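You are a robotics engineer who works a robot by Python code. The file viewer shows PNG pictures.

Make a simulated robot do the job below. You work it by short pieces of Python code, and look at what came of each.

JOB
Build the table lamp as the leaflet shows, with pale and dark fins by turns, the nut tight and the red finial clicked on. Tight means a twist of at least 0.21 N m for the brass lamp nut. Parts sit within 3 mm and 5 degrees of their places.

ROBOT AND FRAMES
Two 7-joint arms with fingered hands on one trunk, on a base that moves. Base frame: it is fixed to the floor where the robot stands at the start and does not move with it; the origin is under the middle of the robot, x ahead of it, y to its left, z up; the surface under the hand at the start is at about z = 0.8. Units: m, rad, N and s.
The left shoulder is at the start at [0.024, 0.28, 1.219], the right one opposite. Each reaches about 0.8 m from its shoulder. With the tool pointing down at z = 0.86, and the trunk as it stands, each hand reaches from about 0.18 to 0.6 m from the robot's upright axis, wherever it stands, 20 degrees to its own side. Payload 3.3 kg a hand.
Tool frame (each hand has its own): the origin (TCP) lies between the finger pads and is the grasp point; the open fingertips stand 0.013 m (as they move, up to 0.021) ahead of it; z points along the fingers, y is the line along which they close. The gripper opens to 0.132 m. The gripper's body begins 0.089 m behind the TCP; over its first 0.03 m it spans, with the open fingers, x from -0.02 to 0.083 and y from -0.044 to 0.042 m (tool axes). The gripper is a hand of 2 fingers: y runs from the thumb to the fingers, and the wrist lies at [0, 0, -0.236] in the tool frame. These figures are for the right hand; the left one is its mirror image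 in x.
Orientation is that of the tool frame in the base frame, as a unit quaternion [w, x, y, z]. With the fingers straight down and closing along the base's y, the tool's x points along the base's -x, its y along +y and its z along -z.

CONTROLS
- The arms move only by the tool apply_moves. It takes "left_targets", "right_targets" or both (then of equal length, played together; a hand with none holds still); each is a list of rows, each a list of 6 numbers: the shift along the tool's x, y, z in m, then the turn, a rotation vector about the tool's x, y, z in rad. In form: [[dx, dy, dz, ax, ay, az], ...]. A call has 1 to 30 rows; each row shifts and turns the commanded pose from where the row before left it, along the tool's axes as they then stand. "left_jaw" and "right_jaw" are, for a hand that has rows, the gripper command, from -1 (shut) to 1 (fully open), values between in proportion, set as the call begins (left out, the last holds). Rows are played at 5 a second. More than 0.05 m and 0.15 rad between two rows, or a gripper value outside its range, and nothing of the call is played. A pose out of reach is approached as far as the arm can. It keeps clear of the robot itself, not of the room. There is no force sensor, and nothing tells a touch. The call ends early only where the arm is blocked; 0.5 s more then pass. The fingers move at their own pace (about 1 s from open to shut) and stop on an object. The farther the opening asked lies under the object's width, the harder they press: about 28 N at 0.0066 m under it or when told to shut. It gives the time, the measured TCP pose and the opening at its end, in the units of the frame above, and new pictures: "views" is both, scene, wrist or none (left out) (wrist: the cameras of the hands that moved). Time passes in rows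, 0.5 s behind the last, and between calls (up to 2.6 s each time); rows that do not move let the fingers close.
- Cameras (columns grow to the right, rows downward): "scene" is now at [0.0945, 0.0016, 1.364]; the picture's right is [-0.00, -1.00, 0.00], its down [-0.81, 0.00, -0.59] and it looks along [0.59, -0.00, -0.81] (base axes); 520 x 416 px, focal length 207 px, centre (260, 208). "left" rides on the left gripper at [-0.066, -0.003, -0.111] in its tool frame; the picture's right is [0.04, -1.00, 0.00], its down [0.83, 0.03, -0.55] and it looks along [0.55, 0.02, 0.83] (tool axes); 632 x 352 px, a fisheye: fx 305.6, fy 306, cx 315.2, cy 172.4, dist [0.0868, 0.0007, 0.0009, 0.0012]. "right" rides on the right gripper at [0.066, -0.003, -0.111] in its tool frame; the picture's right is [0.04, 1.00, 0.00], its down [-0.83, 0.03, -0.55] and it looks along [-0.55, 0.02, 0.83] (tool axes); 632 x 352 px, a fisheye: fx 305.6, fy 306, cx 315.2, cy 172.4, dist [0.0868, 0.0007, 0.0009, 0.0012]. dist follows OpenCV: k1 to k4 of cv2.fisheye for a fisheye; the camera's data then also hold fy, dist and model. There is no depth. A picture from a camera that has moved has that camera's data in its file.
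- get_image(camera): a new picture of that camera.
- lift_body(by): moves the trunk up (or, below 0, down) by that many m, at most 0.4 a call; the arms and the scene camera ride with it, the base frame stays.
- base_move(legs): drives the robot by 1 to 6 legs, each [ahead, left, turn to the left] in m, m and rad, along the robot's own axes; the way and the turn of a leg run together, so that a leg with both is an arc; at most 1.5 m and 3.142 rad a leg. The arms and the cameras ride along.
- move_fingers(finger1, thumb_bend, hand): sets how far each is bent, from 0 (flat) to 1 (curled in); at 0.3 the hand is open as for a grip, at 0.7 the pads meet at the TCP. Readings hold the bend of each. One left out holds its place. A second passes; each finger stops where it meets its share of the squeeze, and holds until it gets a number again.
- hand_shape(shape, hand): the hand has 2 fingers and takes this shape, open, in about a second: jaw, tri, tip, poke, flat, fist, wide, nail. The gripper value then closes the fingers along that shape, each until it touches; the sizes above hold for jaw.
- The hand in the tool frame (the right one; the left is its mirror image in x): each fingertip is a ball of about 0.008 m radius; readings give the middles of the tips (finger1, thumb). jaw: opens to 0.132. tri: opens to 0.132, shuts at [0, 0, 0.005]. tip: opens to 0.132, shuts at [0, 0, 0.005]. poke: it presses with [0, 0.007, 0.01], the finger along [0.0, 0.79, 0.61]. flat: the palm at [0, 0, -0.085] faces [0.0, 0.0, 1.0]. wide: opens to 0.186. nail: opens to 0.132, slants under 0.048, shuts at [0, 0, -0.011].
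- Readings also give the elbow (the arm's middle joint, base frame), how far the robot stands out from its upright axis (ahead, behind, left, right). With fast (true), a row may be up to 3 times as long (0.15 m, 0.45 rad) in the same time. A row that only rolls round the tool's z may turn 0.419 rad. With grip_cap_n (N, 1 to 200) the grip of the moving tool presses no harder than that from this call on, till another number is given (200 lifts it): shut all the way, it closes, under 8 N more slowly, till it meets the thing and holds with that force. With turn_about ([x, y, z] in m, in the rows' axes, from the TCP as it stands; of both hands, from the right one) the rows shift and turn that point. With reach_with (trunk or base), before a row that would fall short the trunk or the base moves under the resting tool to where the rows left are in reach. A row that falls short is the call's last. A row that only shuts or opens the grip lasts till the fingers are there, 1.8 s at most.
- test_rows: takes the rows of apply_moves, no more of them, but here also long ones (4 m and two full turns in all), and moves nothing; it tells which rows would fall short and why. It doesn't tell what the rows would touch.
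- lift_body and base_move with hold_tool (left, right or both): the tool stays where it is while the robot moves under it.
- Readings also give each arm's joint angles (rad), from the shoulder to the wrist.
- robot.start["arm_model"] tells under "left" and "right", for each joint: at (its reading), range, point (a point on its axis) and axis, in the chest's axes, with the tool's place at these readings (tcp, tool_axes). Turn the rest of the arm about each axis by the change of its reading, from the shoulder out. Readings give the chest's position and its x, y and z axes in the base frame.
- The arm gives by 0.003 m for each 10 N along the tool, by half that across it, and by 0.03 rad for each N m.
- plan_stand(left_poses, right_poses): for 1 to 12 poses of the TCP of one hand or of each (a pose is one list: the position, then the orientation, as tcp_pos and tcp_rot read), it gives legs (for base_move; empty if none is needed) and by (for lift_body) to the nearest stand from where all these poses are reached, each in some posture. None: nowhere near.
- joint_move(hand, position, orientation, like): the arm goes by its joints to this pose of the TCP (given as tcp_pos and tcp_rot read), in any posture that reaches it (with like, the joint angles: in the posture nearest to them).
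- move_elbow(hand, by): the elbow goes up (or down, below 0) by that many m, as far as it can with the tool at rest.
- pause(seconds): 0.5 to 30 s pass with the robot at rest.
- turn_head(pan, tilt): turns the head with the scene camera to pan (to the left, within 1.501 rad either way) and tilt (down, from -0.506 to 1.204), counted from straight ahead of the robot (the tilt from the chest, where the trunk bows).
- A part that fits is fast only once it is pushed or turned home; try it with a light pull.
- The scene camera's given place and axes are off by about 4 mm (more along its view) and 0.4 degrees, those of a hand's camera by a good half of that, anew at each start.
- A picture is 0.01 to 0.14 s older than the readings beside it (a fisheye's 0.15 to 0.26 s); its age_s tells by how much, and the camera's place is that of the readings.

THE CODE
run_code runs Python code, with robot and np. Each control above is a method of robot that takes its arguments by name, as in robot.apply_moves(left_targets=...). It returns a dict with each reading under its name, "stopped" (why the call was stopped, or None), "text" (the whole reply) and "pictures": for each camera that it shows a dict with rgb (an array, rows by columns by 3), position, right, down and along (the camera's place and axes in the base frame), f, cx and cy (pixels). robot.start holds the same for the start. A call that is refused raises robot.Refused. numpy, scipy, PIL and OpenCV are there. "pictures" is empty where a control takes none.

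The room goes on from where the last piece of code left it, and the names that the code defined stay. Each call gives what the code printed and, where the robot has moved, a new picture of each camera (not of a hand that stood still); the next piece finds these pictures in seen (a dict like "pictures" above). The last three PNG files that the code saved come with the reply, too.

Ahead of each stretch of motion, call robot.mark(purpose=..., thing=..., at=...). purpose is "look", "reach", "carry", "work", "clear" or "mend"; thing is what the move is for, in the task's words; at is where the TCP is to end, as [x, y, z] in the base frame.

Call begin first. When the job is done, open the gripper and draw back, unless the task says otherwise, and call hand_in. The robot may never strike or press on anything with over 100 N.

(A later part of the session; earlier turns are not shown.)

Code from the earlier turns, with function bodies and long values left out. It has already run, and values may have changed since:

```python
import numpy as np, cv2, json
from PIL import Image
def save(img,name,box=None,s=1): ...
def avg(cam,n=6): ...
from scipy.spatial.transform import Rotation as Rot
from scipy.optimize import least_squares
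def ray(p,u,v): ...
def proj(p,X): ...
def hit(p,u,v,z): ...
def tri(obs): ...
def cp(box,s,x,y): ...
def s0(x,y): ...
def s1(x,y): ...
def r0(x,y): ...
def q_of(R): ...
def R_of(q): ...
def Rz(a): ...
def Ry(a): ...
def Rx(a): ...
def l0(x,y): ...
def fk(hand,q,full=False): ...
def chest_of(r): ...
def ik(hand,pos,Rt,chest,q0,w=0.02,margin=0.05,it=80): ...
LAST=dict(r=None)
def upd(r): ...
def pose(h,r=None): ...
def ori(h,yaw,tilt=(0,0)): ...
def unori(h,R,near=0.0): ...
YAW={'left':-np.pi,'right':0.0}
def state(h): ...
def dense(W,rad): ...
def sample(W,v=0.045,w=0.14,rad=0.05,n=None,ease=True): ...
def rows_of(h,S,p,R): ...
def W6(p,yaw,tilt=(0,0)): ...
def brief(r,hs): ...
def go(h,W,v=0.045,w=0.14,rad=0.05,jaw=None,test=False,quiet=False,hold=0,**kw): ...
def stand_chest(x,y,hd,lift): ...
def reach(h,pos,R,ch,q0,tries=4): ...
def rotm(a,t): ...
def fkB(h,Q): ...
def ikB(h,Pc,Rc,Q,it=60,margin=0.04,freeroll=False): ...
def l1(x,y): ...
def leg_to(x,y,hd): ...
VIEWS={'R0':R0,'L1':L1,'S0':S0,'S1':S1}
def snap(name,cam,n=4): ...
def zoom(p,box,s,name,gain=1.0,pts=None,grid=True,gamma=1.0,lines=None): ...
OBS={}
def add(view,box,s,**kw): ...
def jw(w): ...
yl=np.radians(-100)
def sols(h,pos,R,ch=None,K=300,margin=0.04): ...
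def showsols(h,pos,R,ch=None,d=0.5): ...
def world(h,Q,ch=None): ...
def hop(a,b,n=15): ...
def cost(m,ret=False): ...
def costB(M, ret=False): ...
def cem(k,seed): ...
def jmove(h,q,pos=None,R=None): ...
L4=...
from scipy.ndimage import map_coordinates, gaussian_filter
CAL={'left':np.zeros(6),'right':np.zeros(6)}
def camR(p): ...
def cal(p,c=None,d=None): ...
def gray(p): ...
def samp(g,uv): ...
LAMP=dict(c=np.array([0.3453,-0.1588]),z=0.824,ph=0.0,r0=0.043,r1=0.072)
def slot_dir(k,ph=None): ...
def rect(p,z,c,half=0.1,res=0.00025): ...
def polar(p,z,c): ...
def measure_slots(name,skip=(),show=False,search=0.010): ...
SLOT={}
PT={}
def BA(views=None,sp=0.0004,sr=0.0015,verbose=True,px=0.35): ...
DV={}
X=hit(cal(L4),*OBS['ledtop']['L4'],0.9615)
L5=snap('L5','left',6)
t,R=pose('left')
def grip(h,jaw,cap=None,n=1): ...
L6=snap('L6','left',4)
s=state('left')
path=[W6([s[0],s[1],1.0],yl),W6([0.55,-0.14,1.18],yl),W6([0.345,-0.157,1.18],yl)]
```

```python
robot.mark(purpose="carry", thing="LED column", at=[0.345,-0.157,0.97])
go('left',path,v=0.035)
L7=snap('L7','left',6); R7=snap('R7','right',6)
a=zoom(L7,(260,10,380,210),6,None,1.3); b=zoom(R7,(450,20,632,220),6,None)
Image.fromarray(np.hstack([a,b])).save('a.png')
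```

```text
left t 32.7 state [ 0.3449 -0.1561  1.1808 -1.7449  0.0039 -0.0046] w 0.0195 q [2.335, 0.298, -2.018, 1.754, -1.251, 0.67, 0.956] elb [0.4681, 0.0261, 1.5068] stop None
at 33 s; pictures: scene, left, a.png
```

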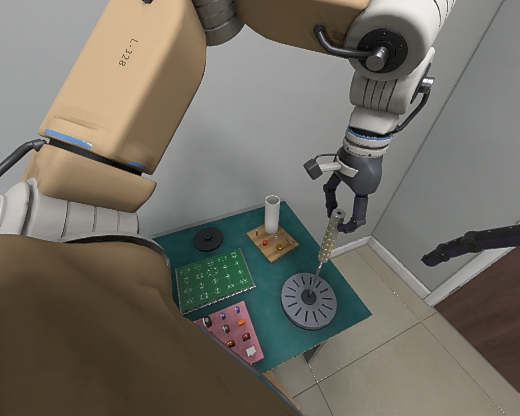

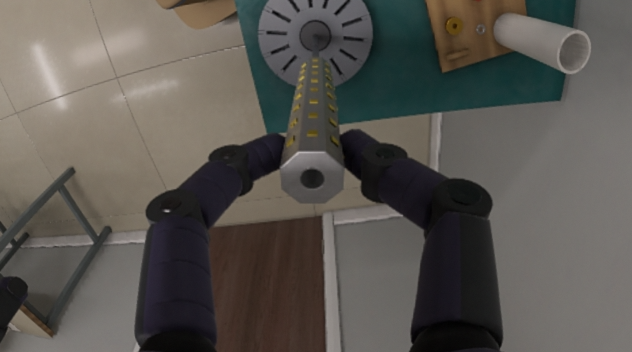

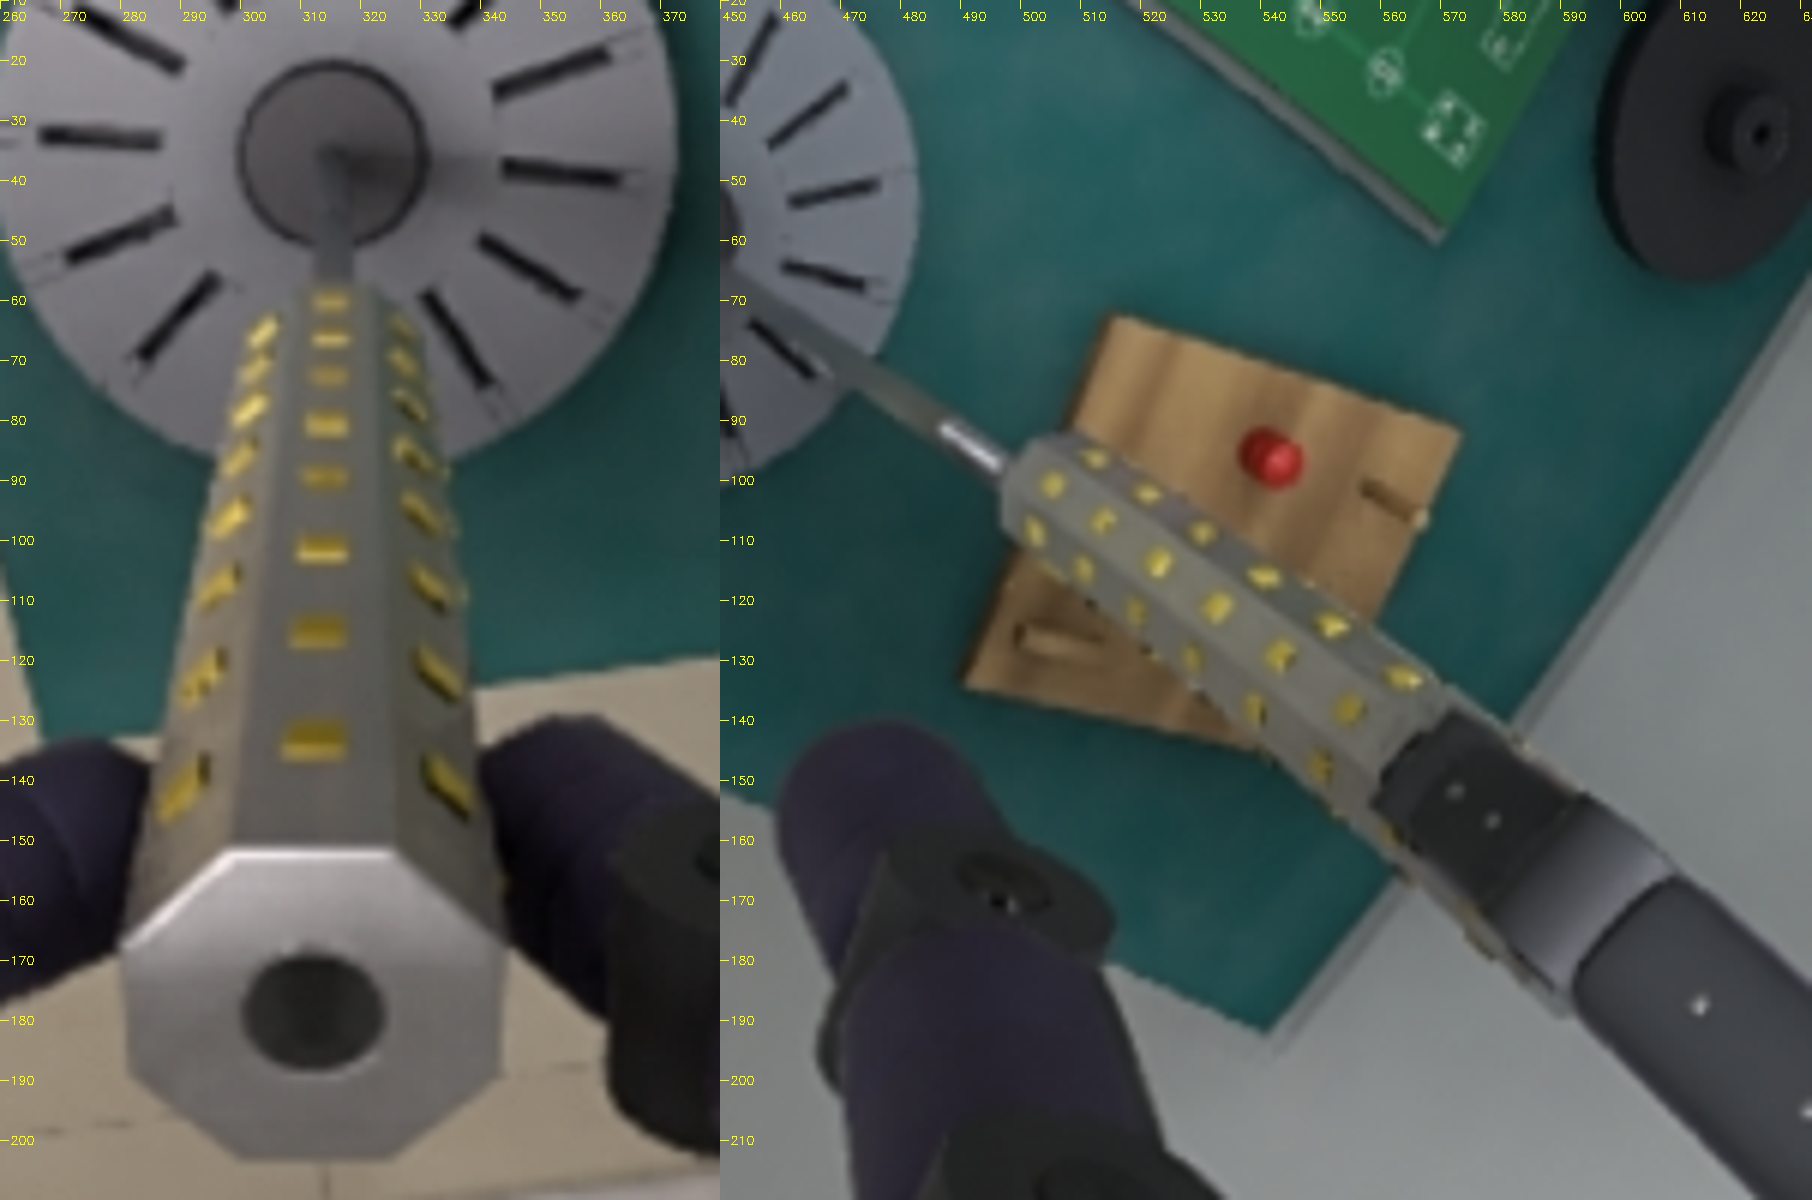

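```python
def vplane(p,c,z0,z1,half=0.02,res=0.0001,zres=None,az=None,gain=1.3,grid=True):
    zres=zres or res*2
    d=np.r_[np.array(c[:2])-np.array(p['position'][:2]),0] if az is None else np.array([np.cos(az),np.sin(az),0]); d/=np.linalg.norm(d); t=np.array([d[1],-d[0],0])
    a=np.arange(-half,half,res)+res/2; zs=np.arange(z1,z0,-zres)
    X=np.r_[c[:2],0]+t*a[None,:,None]+np.array([0,0,1])*zs[:,None,None]
    uv=proj(p,X.reshape(-1,3)).reshape(len(zs),len(a),2)
    im=np.stack([map_coordinates(p['rgb'][...,i].astype(float),[uv[...,1]-0.5,uv[...,0]-0.5],order=3,mode='nearest') for i in range(3)],-1)
    im=np.ascontiguousarray(np.clip(im*gain,0,255).astype(np.uint8))
    if grid:
        for z in np.arange(np.ceil(z0*100)/100,z1,0.01):
            y=int((z1-z)/zres); cv2.line(im,(0,y),(8,y),(255,255,0),1); cv2.putText(im,'%.2f'%z,(9,y+4),0,0.35,(255,255,0),1)
        x=len(a)//2; im[::6,x]=(255,0,255)
        for m in np.arange(0.004,half,0.004):
            for sg in (1,-1): im[::12,int(round(x+sg*m/res))]=(0,255,255)
    return im,t
print(measure_slots('L7'),measure_slots('R7'),measure_slots('L5',search=0.008))
BA(views=['L2','L3','L4','L5','L7','R2','R0','R7'],sp=0.0007,sr=0.003)
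def calv(v): return cal(VIEWS[v],None,DV.get(v))
c=LAMP['c']
a,ta=vplane(calv('L7'),c,0.90,1.09); b,tb=vplane(calv('R7'),c,0.90,1.09); print(ta,tb)
Image.fromarray(np.hstack([a,b])).save('a.png')
```

```text
(array([ 0.3451, -0.1579,  0.8259]), [0, 5, 6, 7, 8, 11, 12, 13]) (array([ 0.3471, -0.1569,  0.8259]), [0, 1, 2, 3, 4, 5, 6, 7, 8, 9, 10, 11, 12, 13]) (array([ 0.3501, -0.1559,  0.8259]), [0, 1, 2, 3, 4, 5, 6, 8, 9, 10, 11, 12, 13])
calL [ 1.8112  0.2602 -0.91   -0.4421 -3.4498 -1.4555] +- [1.595  1.2967 1.5038 1.9926 2.3556 2.2932]
calR [ 1.5045  0.7462  2.7376  1.9797 -2.4284 -0.5013]
lamp [ 0.345  -0.1581  0.8236  0.1554  0.0572] 8.902118458779794 +- [1.1967 1.1843 2.1122 2.6013 0.1886]
L2 0.23 [ 0.2  0.2  0.1  1.4 -2.  -2. ]
L3 0.14 [ 0.2 -0.   0.5 -1.8  5.3  3.2]
L4 0.17 [ 0.1 -0.1  0.1 -0.3 -1.2  0.5]
L5 0.19 [-0.1  0.2 -1.5 -1.  -0.9 -1.4]
L7 0.21 [-0.2 -0.3  0.3  1.4 -1.8 -0.9]
R2 0.17 [0.  0.7 0.1 0.2 0.4 0.7]
R0 0.24 [ 0.5 -0.5  0.2  0.2  0.9 -0.3]
R7 0.22 [-0.3 -0.  -0.1  0.8 -2.9 -0.7]
rodtop [ 0.3457 -0.1585  1.029 ]
rodfoot [ 0.3447 -0.1581  0.8324]
ledtop [ 0.6576 -0.1276  0.9597]
nut [ 0.5602 -0.1797  0.8191]
finial [ 0.6012 -0.1361  0.8219]
washer [ 0.6112 -0.1919  0.8065]
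tubetop [ 0.6635 -0.1967  0.9659]
b1 [ 0.5192 -0.1192  0.8043]
b2 [ 0.5412 -0.2573  0.8055]
b3 [ 0.6871 -0.092   0.8039]
cap [0.7145 0.054  0.8351]
[-0.9701  0.2425  0.    ] [-0.1502 -0.9887  0.    ]
at 33 s; pictures: a.png
```

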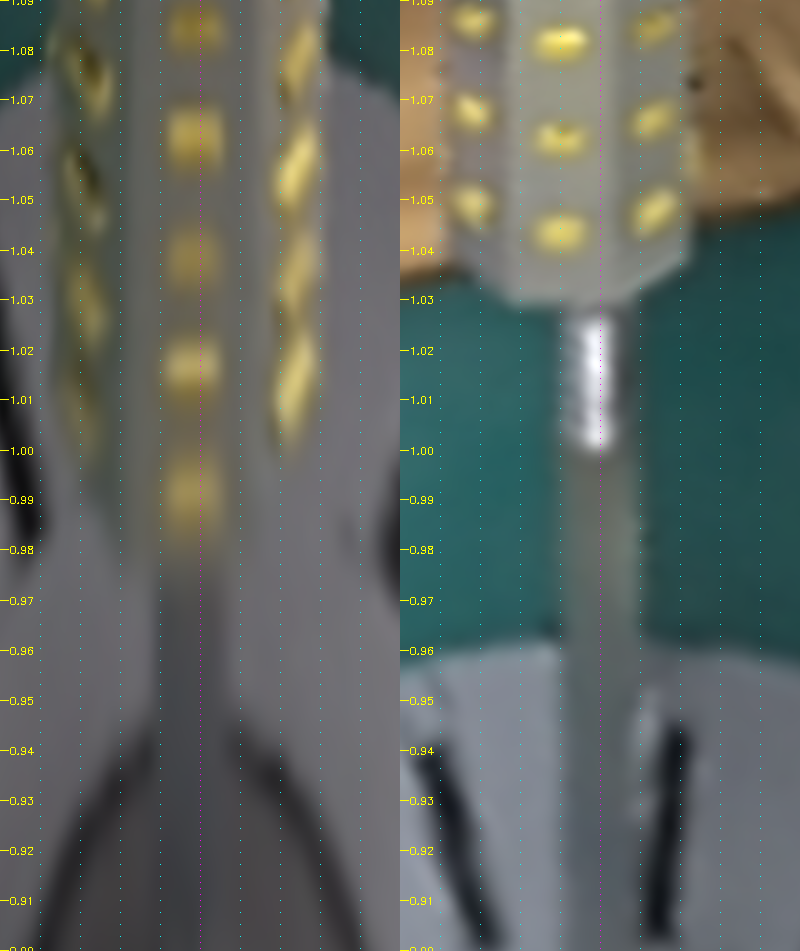

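```python
def nudge(h,d,rv=(0,0,0),n=None,v=0.01,jaw=None,quiet=False,**kw):
    p,R=pose(h); d=np.array(d,float); rv=np.array(rv,float)
    n=n or max(1,int(np.ceil(max(np.linalg.norm(d)/v,np.linalg.norm(rv)/0.1))))
    rows=[]
    for i in range(n):
        rows.append([float(x) for x in np.r_[R.T@d/n,R.T@rv/n]]); R=Rot.from_rotvec(rv/n).as_matrix()@R
    a={h+'_targets':rows}; a.update(kw)
    if jaw is not None: a[h+'_jaw']=float(jaw)
    r=upd(robot.apply_moves(**a)); YAW[h]+=rv[2]
    if not quiet: brief(r,[h])
    return r
nudge('left',[-0.0005,-0.0032,-0.005])
L8=snap('L8','left',6); R8=snap('R8','right',6)
RFIX=calv('R7')
def withimg(p,img): q=dict(p); q['rgb']=img['rgb']; return q
measure_slots('L8'); measure_slots('R8')
def fixview(v,sp=0.0007,sr=0.003):
    # pose of one view from the slots, with the readings as a prior
    ks=list(SLOT[v]); X=np.array([np.r_[LAMP['c'],LAMP['z']]+slot_dir(k)*(LAMP['r0']+LAMP['r1'])/2 for k in ks]); U=np.array([SLOT[v][k] for k in ks])
    o=least_squares(lambda d:np.r_[d[:3]/sp,d[3:]/sr,(proj(cal(VIEWS[v],None,d),X)-U).ravel()/0.3],np.zeros(6),x_scale=1e-3,loss='soft_l1',f_scale=2)
    DV[v]=o.x; return calv(v)
a,ta=vplane(fixview('L8'),c,0.90,1.09); b,tb=vplane(fixview('R8'),c,0.90,1.09); print(ta,tb,DV['L8'],DV['R8'])
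Image.fromarray(np.hstack([a,b])).save('a.png')
```

```text
left t 33.4 state [ 0.3446 -0.1595  1.1744 -1.7449  0.0041 -0.0018] w 0.0195 q [2.318, 0.293, -2.021, 1.747, -1.244, 0.658, 0.956] elb [0.4681, 0.0163, 1.5048] stop None
[-0.9728  0.2318  0.    ] [-0.1498 -0.9887  0.    ] [-0.0004  0.      0.0001 -0.0006 -0.0031 -0.0017] [-0.0004  0.0001 -0.0003  0.0005 -0.0024 -0.0008]
at 33 s; pictures: scene, left, a.png
```

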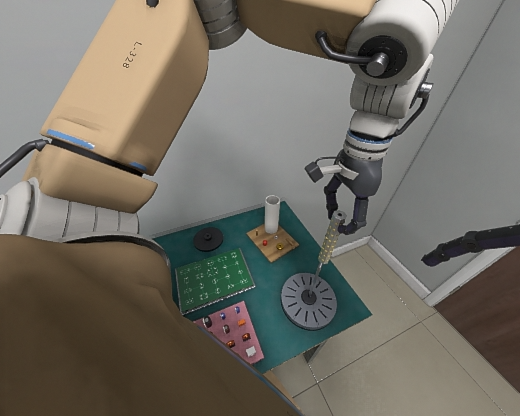

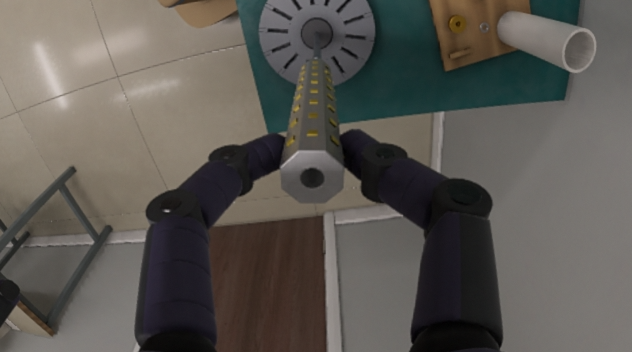

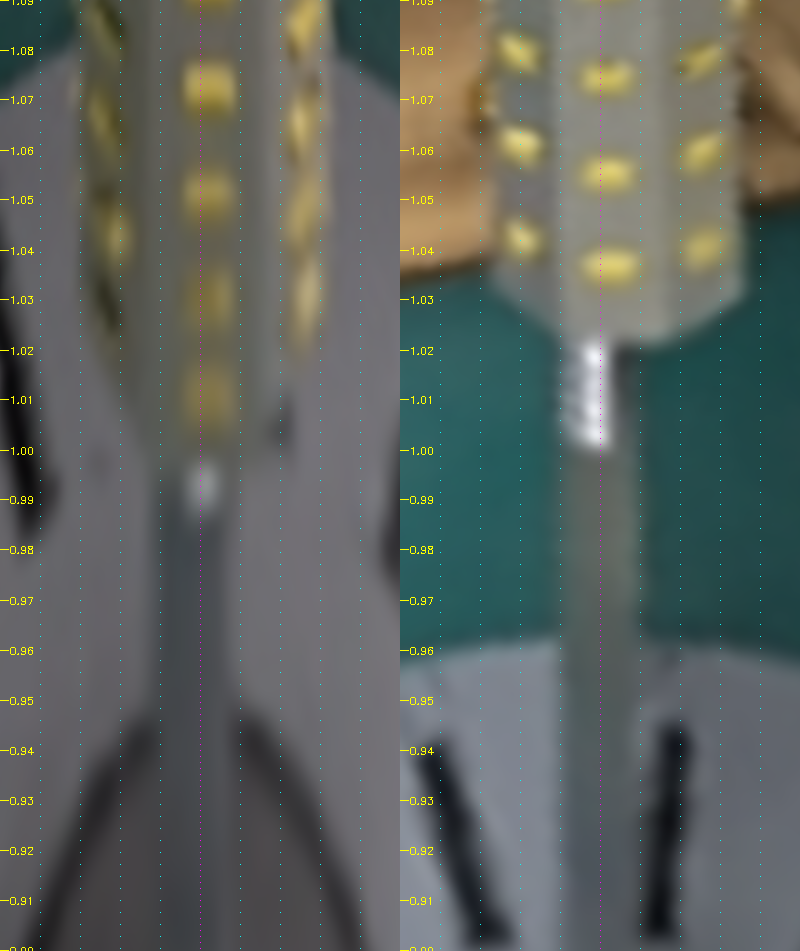

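```python
nudge('left',[0.0023,0.0015,0])
L9=snap('L9','left',6); R9=snap('R9','right',6)
measure_slots('L9'); measure_slots('R9')
a,ta=vplane(fixview('L9'),c,0.90,1.09); b,tb=vplane(fixview('R9'),c,0.90,1.09); print(ta,tb,DV['L9'],DV['R9'])
Image.fromarray(np.hstack([a,b])).save('a.png')
```

```text
left t 34.0 state [ 0.3476 -0.1577  1.1756 -1.7449  0.0013 -0.0015] w 0.0195 q [2.321, 0.302, -2.021, 1.754, -1.246, 0.656, 0.955] elb [0.4702, 0.0197, 1.5039] stop None
[-0.9624  0.2717  0.    ] [-0.1505 -0.9886  0.    ] [-0.0007 -0.      0.0006 -0.002  -0.0065 -0.0026] [-0.0005  0.0001 -0.0004  0.0004 -0.0027 -0.001 ]
at 34 s; pictures: scene, a.png
```

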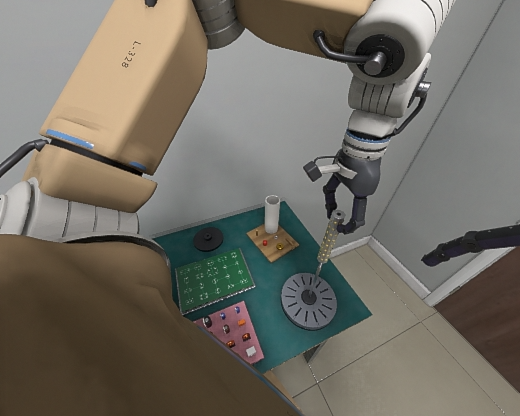

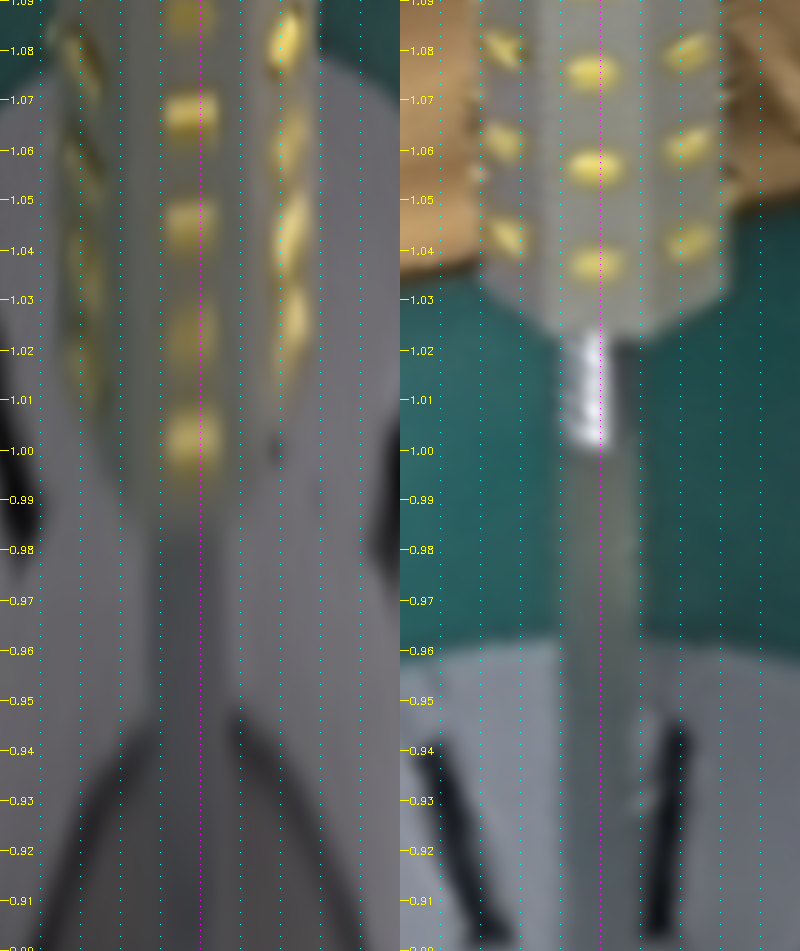

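```python
nudge('left',[0.0005,0.0003,-0.013],v=0.003)
L10=snap('L10','left',4); R10=snap('R10','right',4)
measure_slots('L10'); measure_slots('R10')
a,ta=vplane(fixview('L10'),c,0.90,1.09); b,tb=vplane(fixview('R10'),c,0.90,1.09)
Image.fromarray(np.hstack([a,b,zoom(L10,(260,20,370,210),5,None,1.3)])).save('a.png')
```

```text
left t 35.2 state [ 0.3471 -0.1564  1.1628 -1.7449  0.0041 -0.0018] w 0.0195 q [2.293, 0.311, -2.019, 1.78, -1.232, 0.62, 0.976] elb [0.4756, 0.0174, 1.4974] stop None
Traceback (most recent call last):
  File "code34", line 6, in <module>
    Image.fromarray(np.hstack([a,b,zoom(L10,(260,20,370,210),5,None,1.3)])).save('a.png')
                    ~~~~~~~~~^^^^^^^^^^^^^^^^^^^^^^^^^^^^^^^^^^^^^^^^^^^^^
ValueError: all the input array dimensions except for the concatenation axis must match exactly, but along dimension 0, the array at index 0 has size 951 and the array at index 2 has size 950
at 35 s; pictures: scene, left
```

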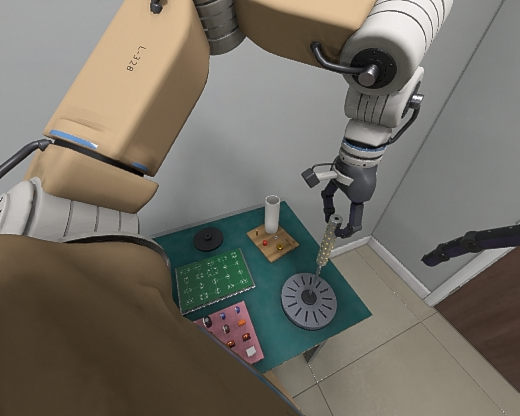

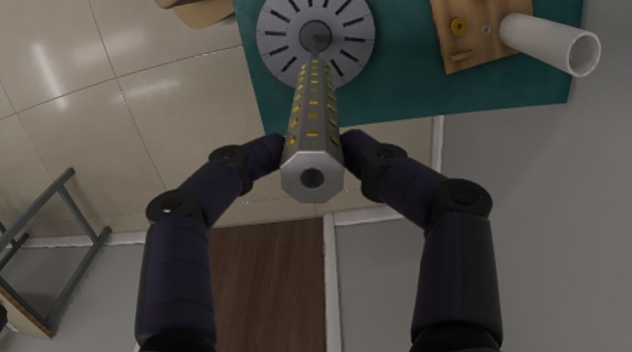

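```python
def hs(ims,name=None):
    H=max(i.shape[0] for i in ims); o=np.hstack([np.pad(i,((0,H-i.shape[0]),(0,4),(0,0))) for i in ims])
    if name: Image.fromarray(o).save(name)
    return o
hs([a,b,zoom(L10,(260,20,370,210),5,None,1.3)],'a.png'); print(LAST['r']['text'])
```

```text
time_s: 35.2
left_tcp_pos: [0.3471, -0.1564, 1.1628]
left_tcp_rot: [0.002, -0.643, 0.766, 0.001]
left_gripper_width: 0.0195
left_shape: jaw
left_bend: [0.64, 0.65]
left_fingertips: [[-0.0003, 0.018, 0.0042], [0.0003, -0.0171, 0.0043]]
left_joint angles: [2.293, 0.311, -2.019, 1.78, -1.232, 0.62, 0.976]
left_elbow: [0.4756, 0.0174, 1.4974]
right_tcp_pos: [0.1247, -0.1824, 1.2445]
right_tcp_rot: [-0.002, 0.605, 0.796, -0.001]
right_gripper_width: 0.1319
right_shape: jaw
right_bend: [0.3, 0.3]
right_fingertips: [[0.0004, 0.0739, 0.0052], [0.0, -0.0747, 0.0042]]
right_joint angles: [2.384, -0.093, -1.787, 1.377, -1.468, 0.843, 1.422]
right_elbow: [-0.0813, -0.1181, 1.5243]
left joints allow a turn about the tool's z of: [4.189, -2.094]
trunk travel left (down, up): [-0.6, 0.161]
robot x, y, heading: [0.0783, 0.1619, -1.293]
stands out: [0.422, 0.293, 0.41, 0.336]
chest position: [0.0777, 0.1557, 1.3182]
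chest axes: [[0.2664, -0.9638, -0.0086], [0.9639, 0.2664, -0.0008], [0.0031, -0.0081, 1.0]]
head pan, tilt: [0.848, 0.752]
at 35 s; pictures: a.png
```

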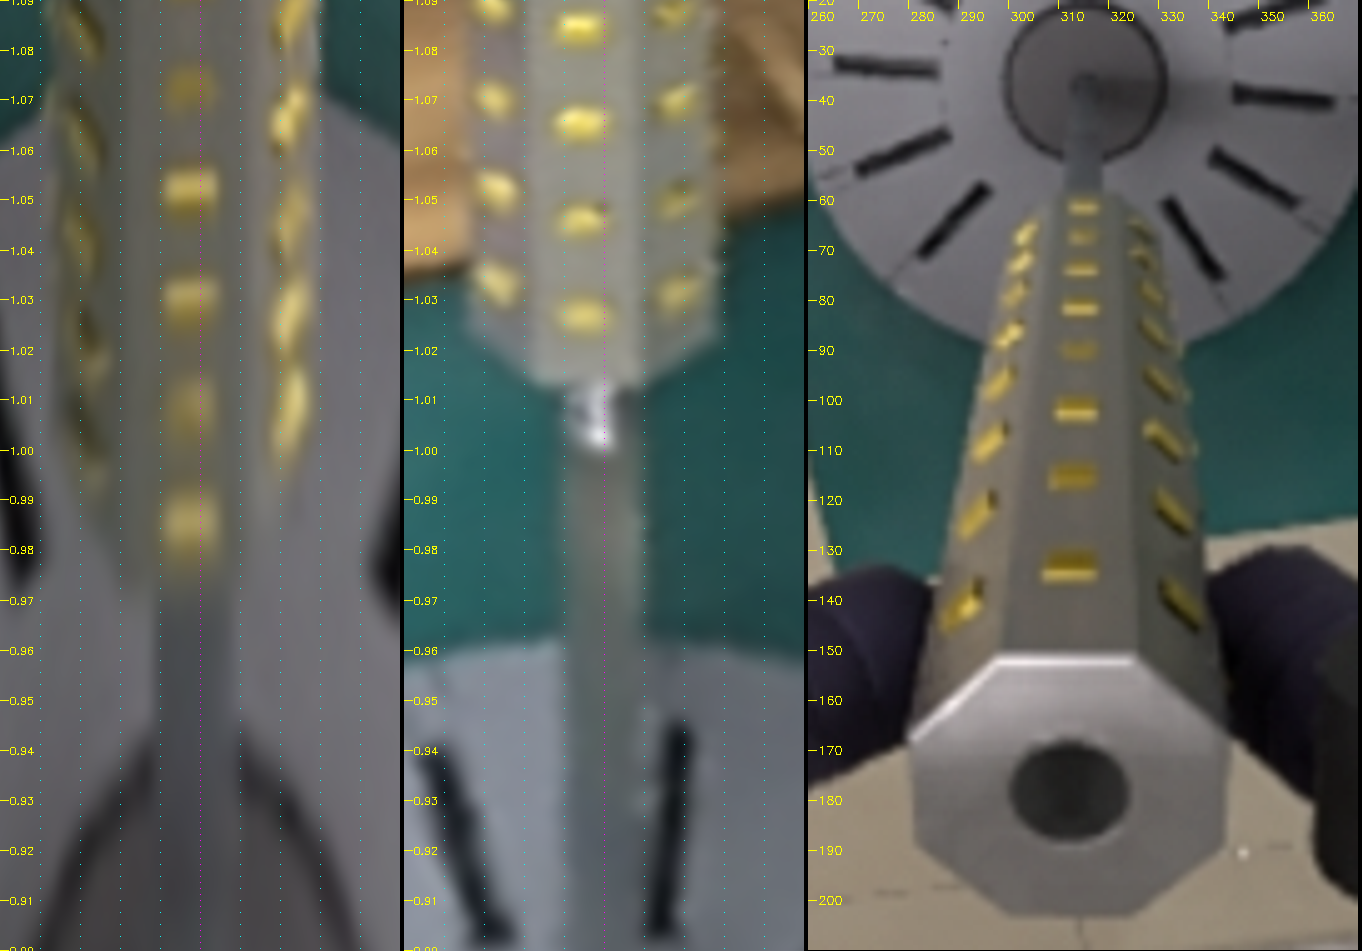

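```python
nudge('left',[-0.0006,-0.0009,-0.001]); nudge('left',[0,0,-0.008],v=0.003)
def both(n):
    L=snap('L%d'%n,'left',4); R=snap('R%d'%n,'right',4); measure_slots('L%d'%n); measure_slots('R%d'%n)
    return [fixview(v) if len(SLOT[v])>=3 else cal(VIEWS[v]) for v in ('L%d'%n,'R%d'%n)]
pl,pr=both(11)
hs([vplane(pl,c,0.90,1.09)[0],vplane(pr,c,0.90,1.09)[0],vplane(calv('R2'),c,0.90,1.09)[0],zoom(pl,(260,20,370,210),5,None,1.3)],'a.png');
```

```text
left t 35.8 state [ 0.3471 -0.1575  1.1626 -1.7449  0.0041 -0.0018] w 0.0195 q [2.288, 0.305, -2.019, 1.773, -1.23, 0.618, 0.976] elb [0.4741, 0.0164, 1.497] stop None
left t 36.9 state [ 0.3465 -0.158   1.1542 -1.7449  0.0013 -0.0015] w 0.0195 q [2.271, 0.311, -2.021, 1.785, -1.222, 0.595, 0.984] elb [0.4741, 0.0118, 1.493] stop None
at 37 s; pictures: scene, left, a.png
```

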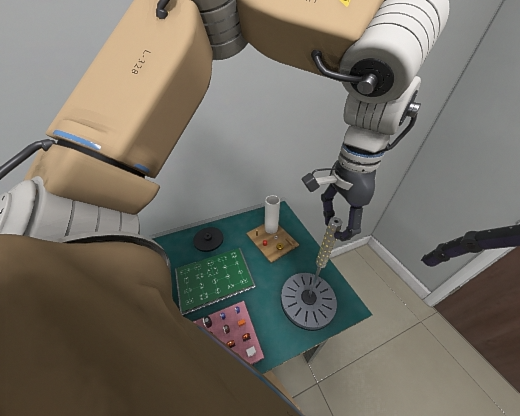

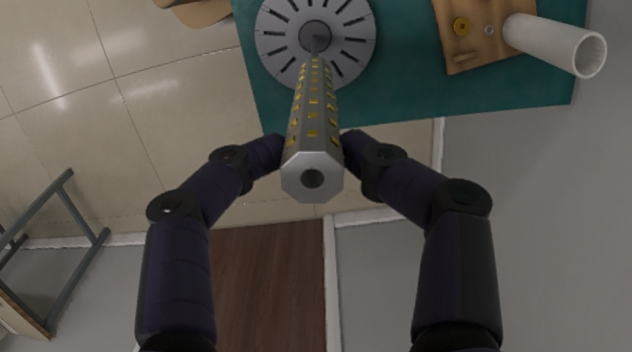

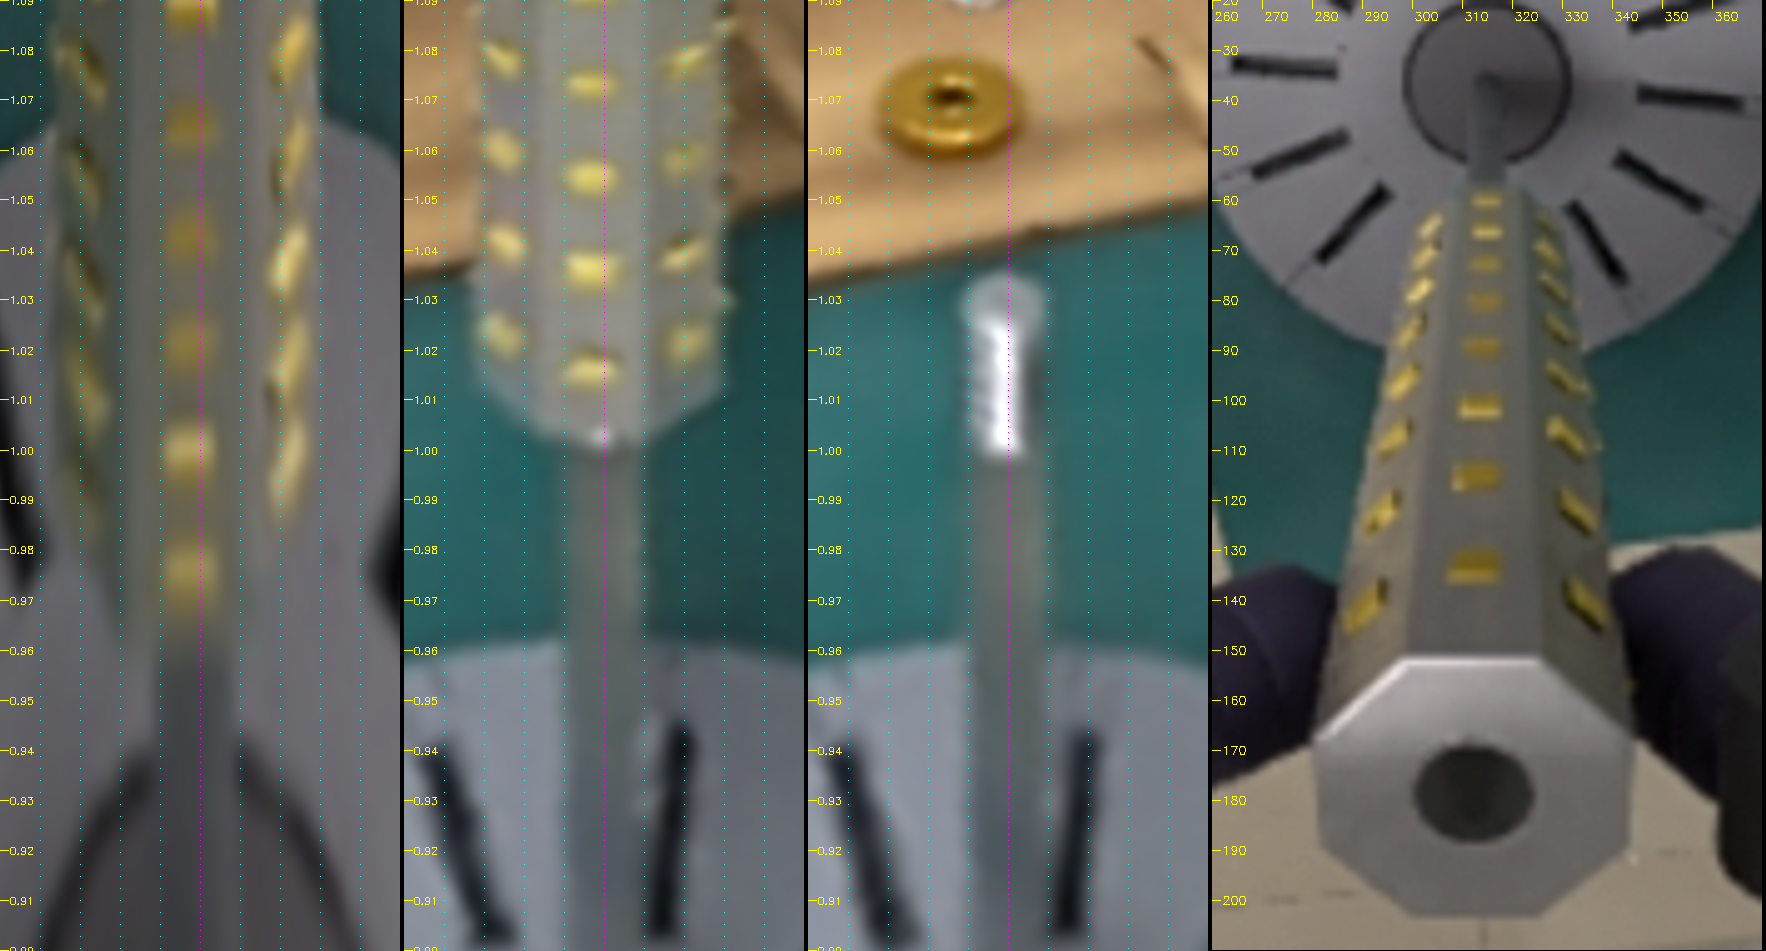

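```python
nudge('left',[0,0,-0.12],v=0.015)
pl,pr=both(12)
hs([vplane(pl,c,0.82,1.05)[0],vplane(pr,c,0.82,1.05)[0],zoom(pl,(240,10,390,210),5,None,1.3)],'a.png'); print(DV['R12'],DV['L12'])
```

```text
left t 39.0 state [ 0.347  -0.1575  1.0335 -1.7449  0.0041 -0.0018] w 0.0194 q [1.995, 0.302, -2.11, 1.831, -1.08, 0.284, 1.047] elb [0.4815, -0.0263, 1.4237] stop None
[-0.0002  0.     -0.      0.0004 -0.003  -0.0011] [-0.0008  0.0004 -0.0003 -0.0015 -0.0048 -0.0021]
at 39 s; pictures: scene, left, a.png
```

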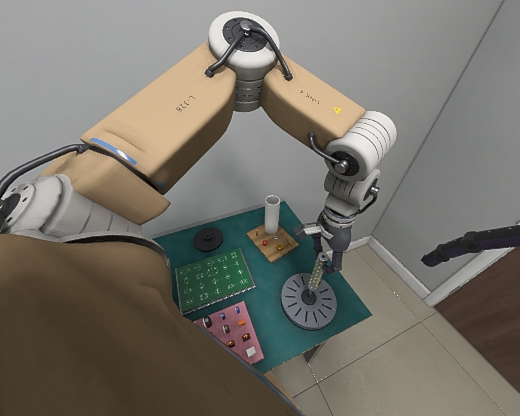

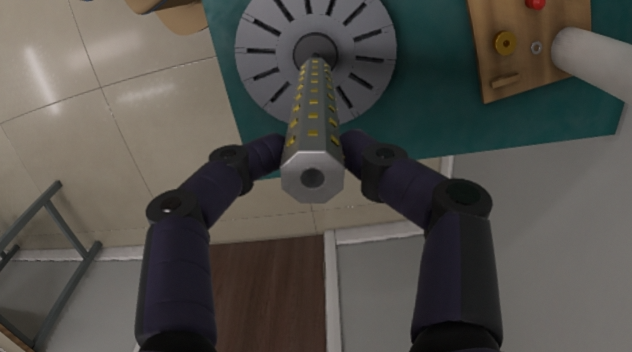

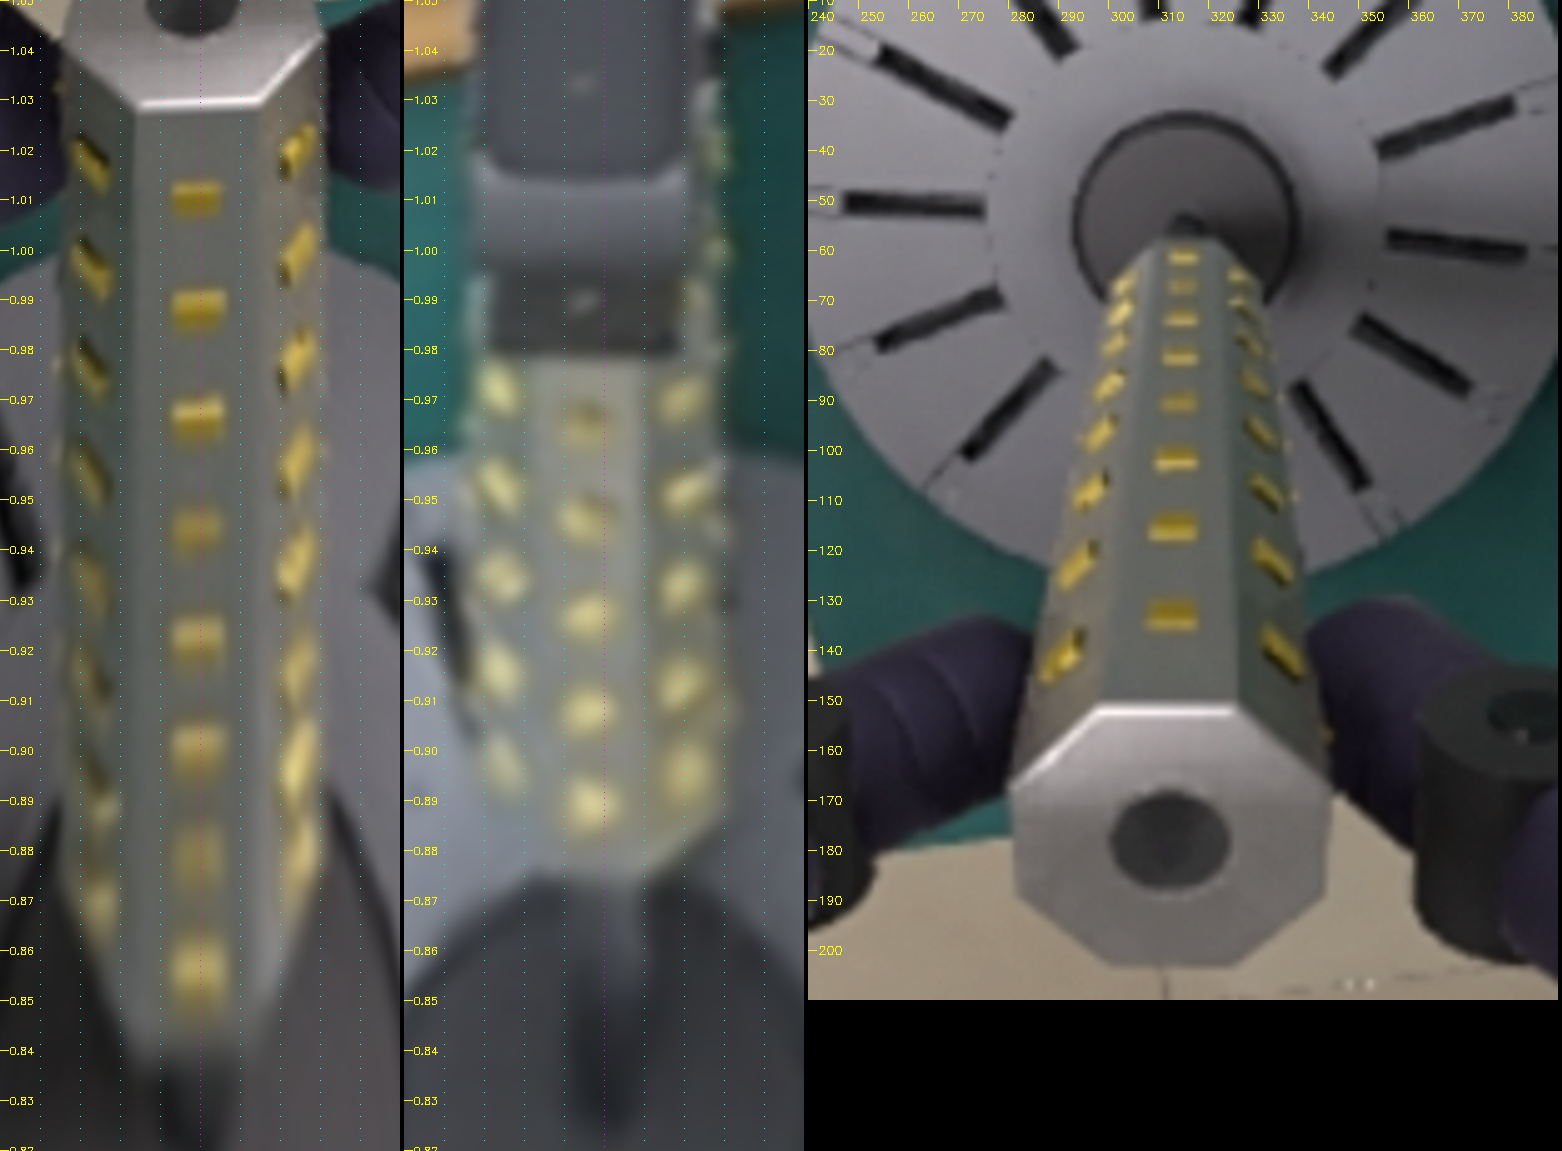

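```python
nudge('left',[-0.0003,-0.0004,-0.056],v=0.012,quiet=True); nudge('left',[0,0,-0.009],v=0.003)
pl,pr=both(13)
hs([vplane(pr,c,0.81,1.05)[0],zoom(pl,(240,10,390,270),4,None,1.3)],'a.png'); print(DV['R13'],DV['L13'])
```

```text
left t 41.2 state [ 0.3464 -0.1591  0.9703 -1.7449  0.0026 -0.0031] w 0.0188 q [1.854, 0.264, -2.183, 1.77, -0.997, 0.159, 1.026] elb [0.4769, -0.0407, 1.381] stop None
[-0.0004  0.0001 -0.0003  0.0004 -0.0027 -0.0004] [-0.0008  0.0006  0.0001 -0.0023 -0.0024 -0.0036]
at 41 s; pictures: scene, left, a.png
```

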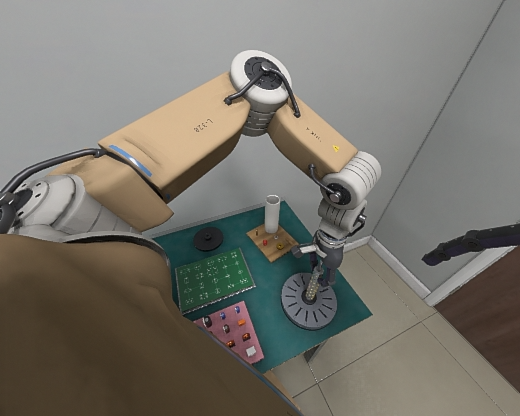

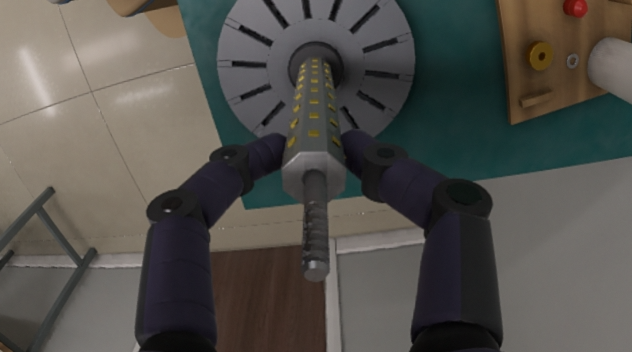

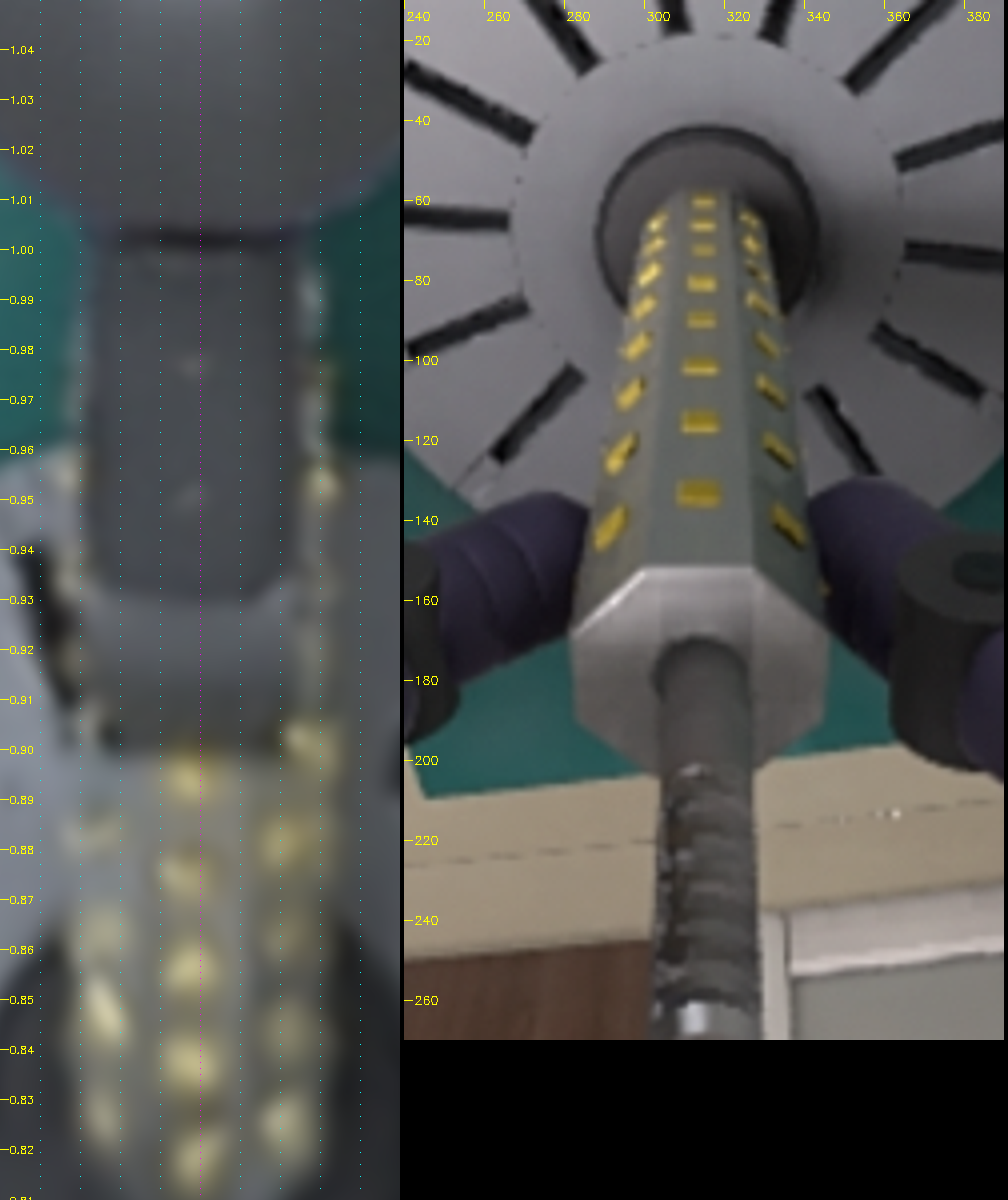

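```python
zoom(VIEWS['L13'],(285,160,350,290),8,'b.png',1.8)
robot.mark(purpose="clear", thing="LED column", at=[0.346,-0.159,1.06])
grip('left',jw(0.05),200)
s=state('left'); T=PT['tubetop']
robot.mark(purpose="reach", thing="diffuser tube", at=[float(T[0]),float(T[1]),0.95])
path=[W6([s[0],s[1],1.085],yl),W6([T[0],T[1],1.085],yl),W6([T[0],T[1],0.995],yl)]
go('left',path+[W6([T[0],T[1],0.95],yl),W6([T[0],T[1],1.02],yl),W6([0.55,-0.18,1.19],yl),W6([0.346,-0.158,1.19],yl)],test=True,rad=0.03)
go('left',path,v=0.035,rad=0.035,jaw=jw(0.08),hold=1)
L14=snap('L14','left',4)
zoom(L14,(150,0,450,240),4,'a.png',1.3,pts=proj(cal(L14),T))
```

```text
left t 42.4 state [ 0.346  -0.1585  0.9684 -1.7449  0.0013 -0.0015] w 0.0501 q [1.85, 0.264, -2.185, 1.77, -0.995, 0.157, 1.026] elb [0.4768, -0.0439, 1.3775] stop None
24 rows every row is in reach
left fingertips at the last pose, as now bent (base frame): [[0.314, -0.152, 1.185], [0.38, -0.164, 1.185]]
left t 46.9 state [ 0.6634 -0.1985  0.9953 -1.7478  0.0033  0.0054] w 0.0789 q [1.665, 0.419, -2.477, 0.49, -1.148, 0.792, -0.234] elb [0.5219, -0.0213, 1.3227] stop None
at 47 s; pictures: scene, left, b.png, a.png
```

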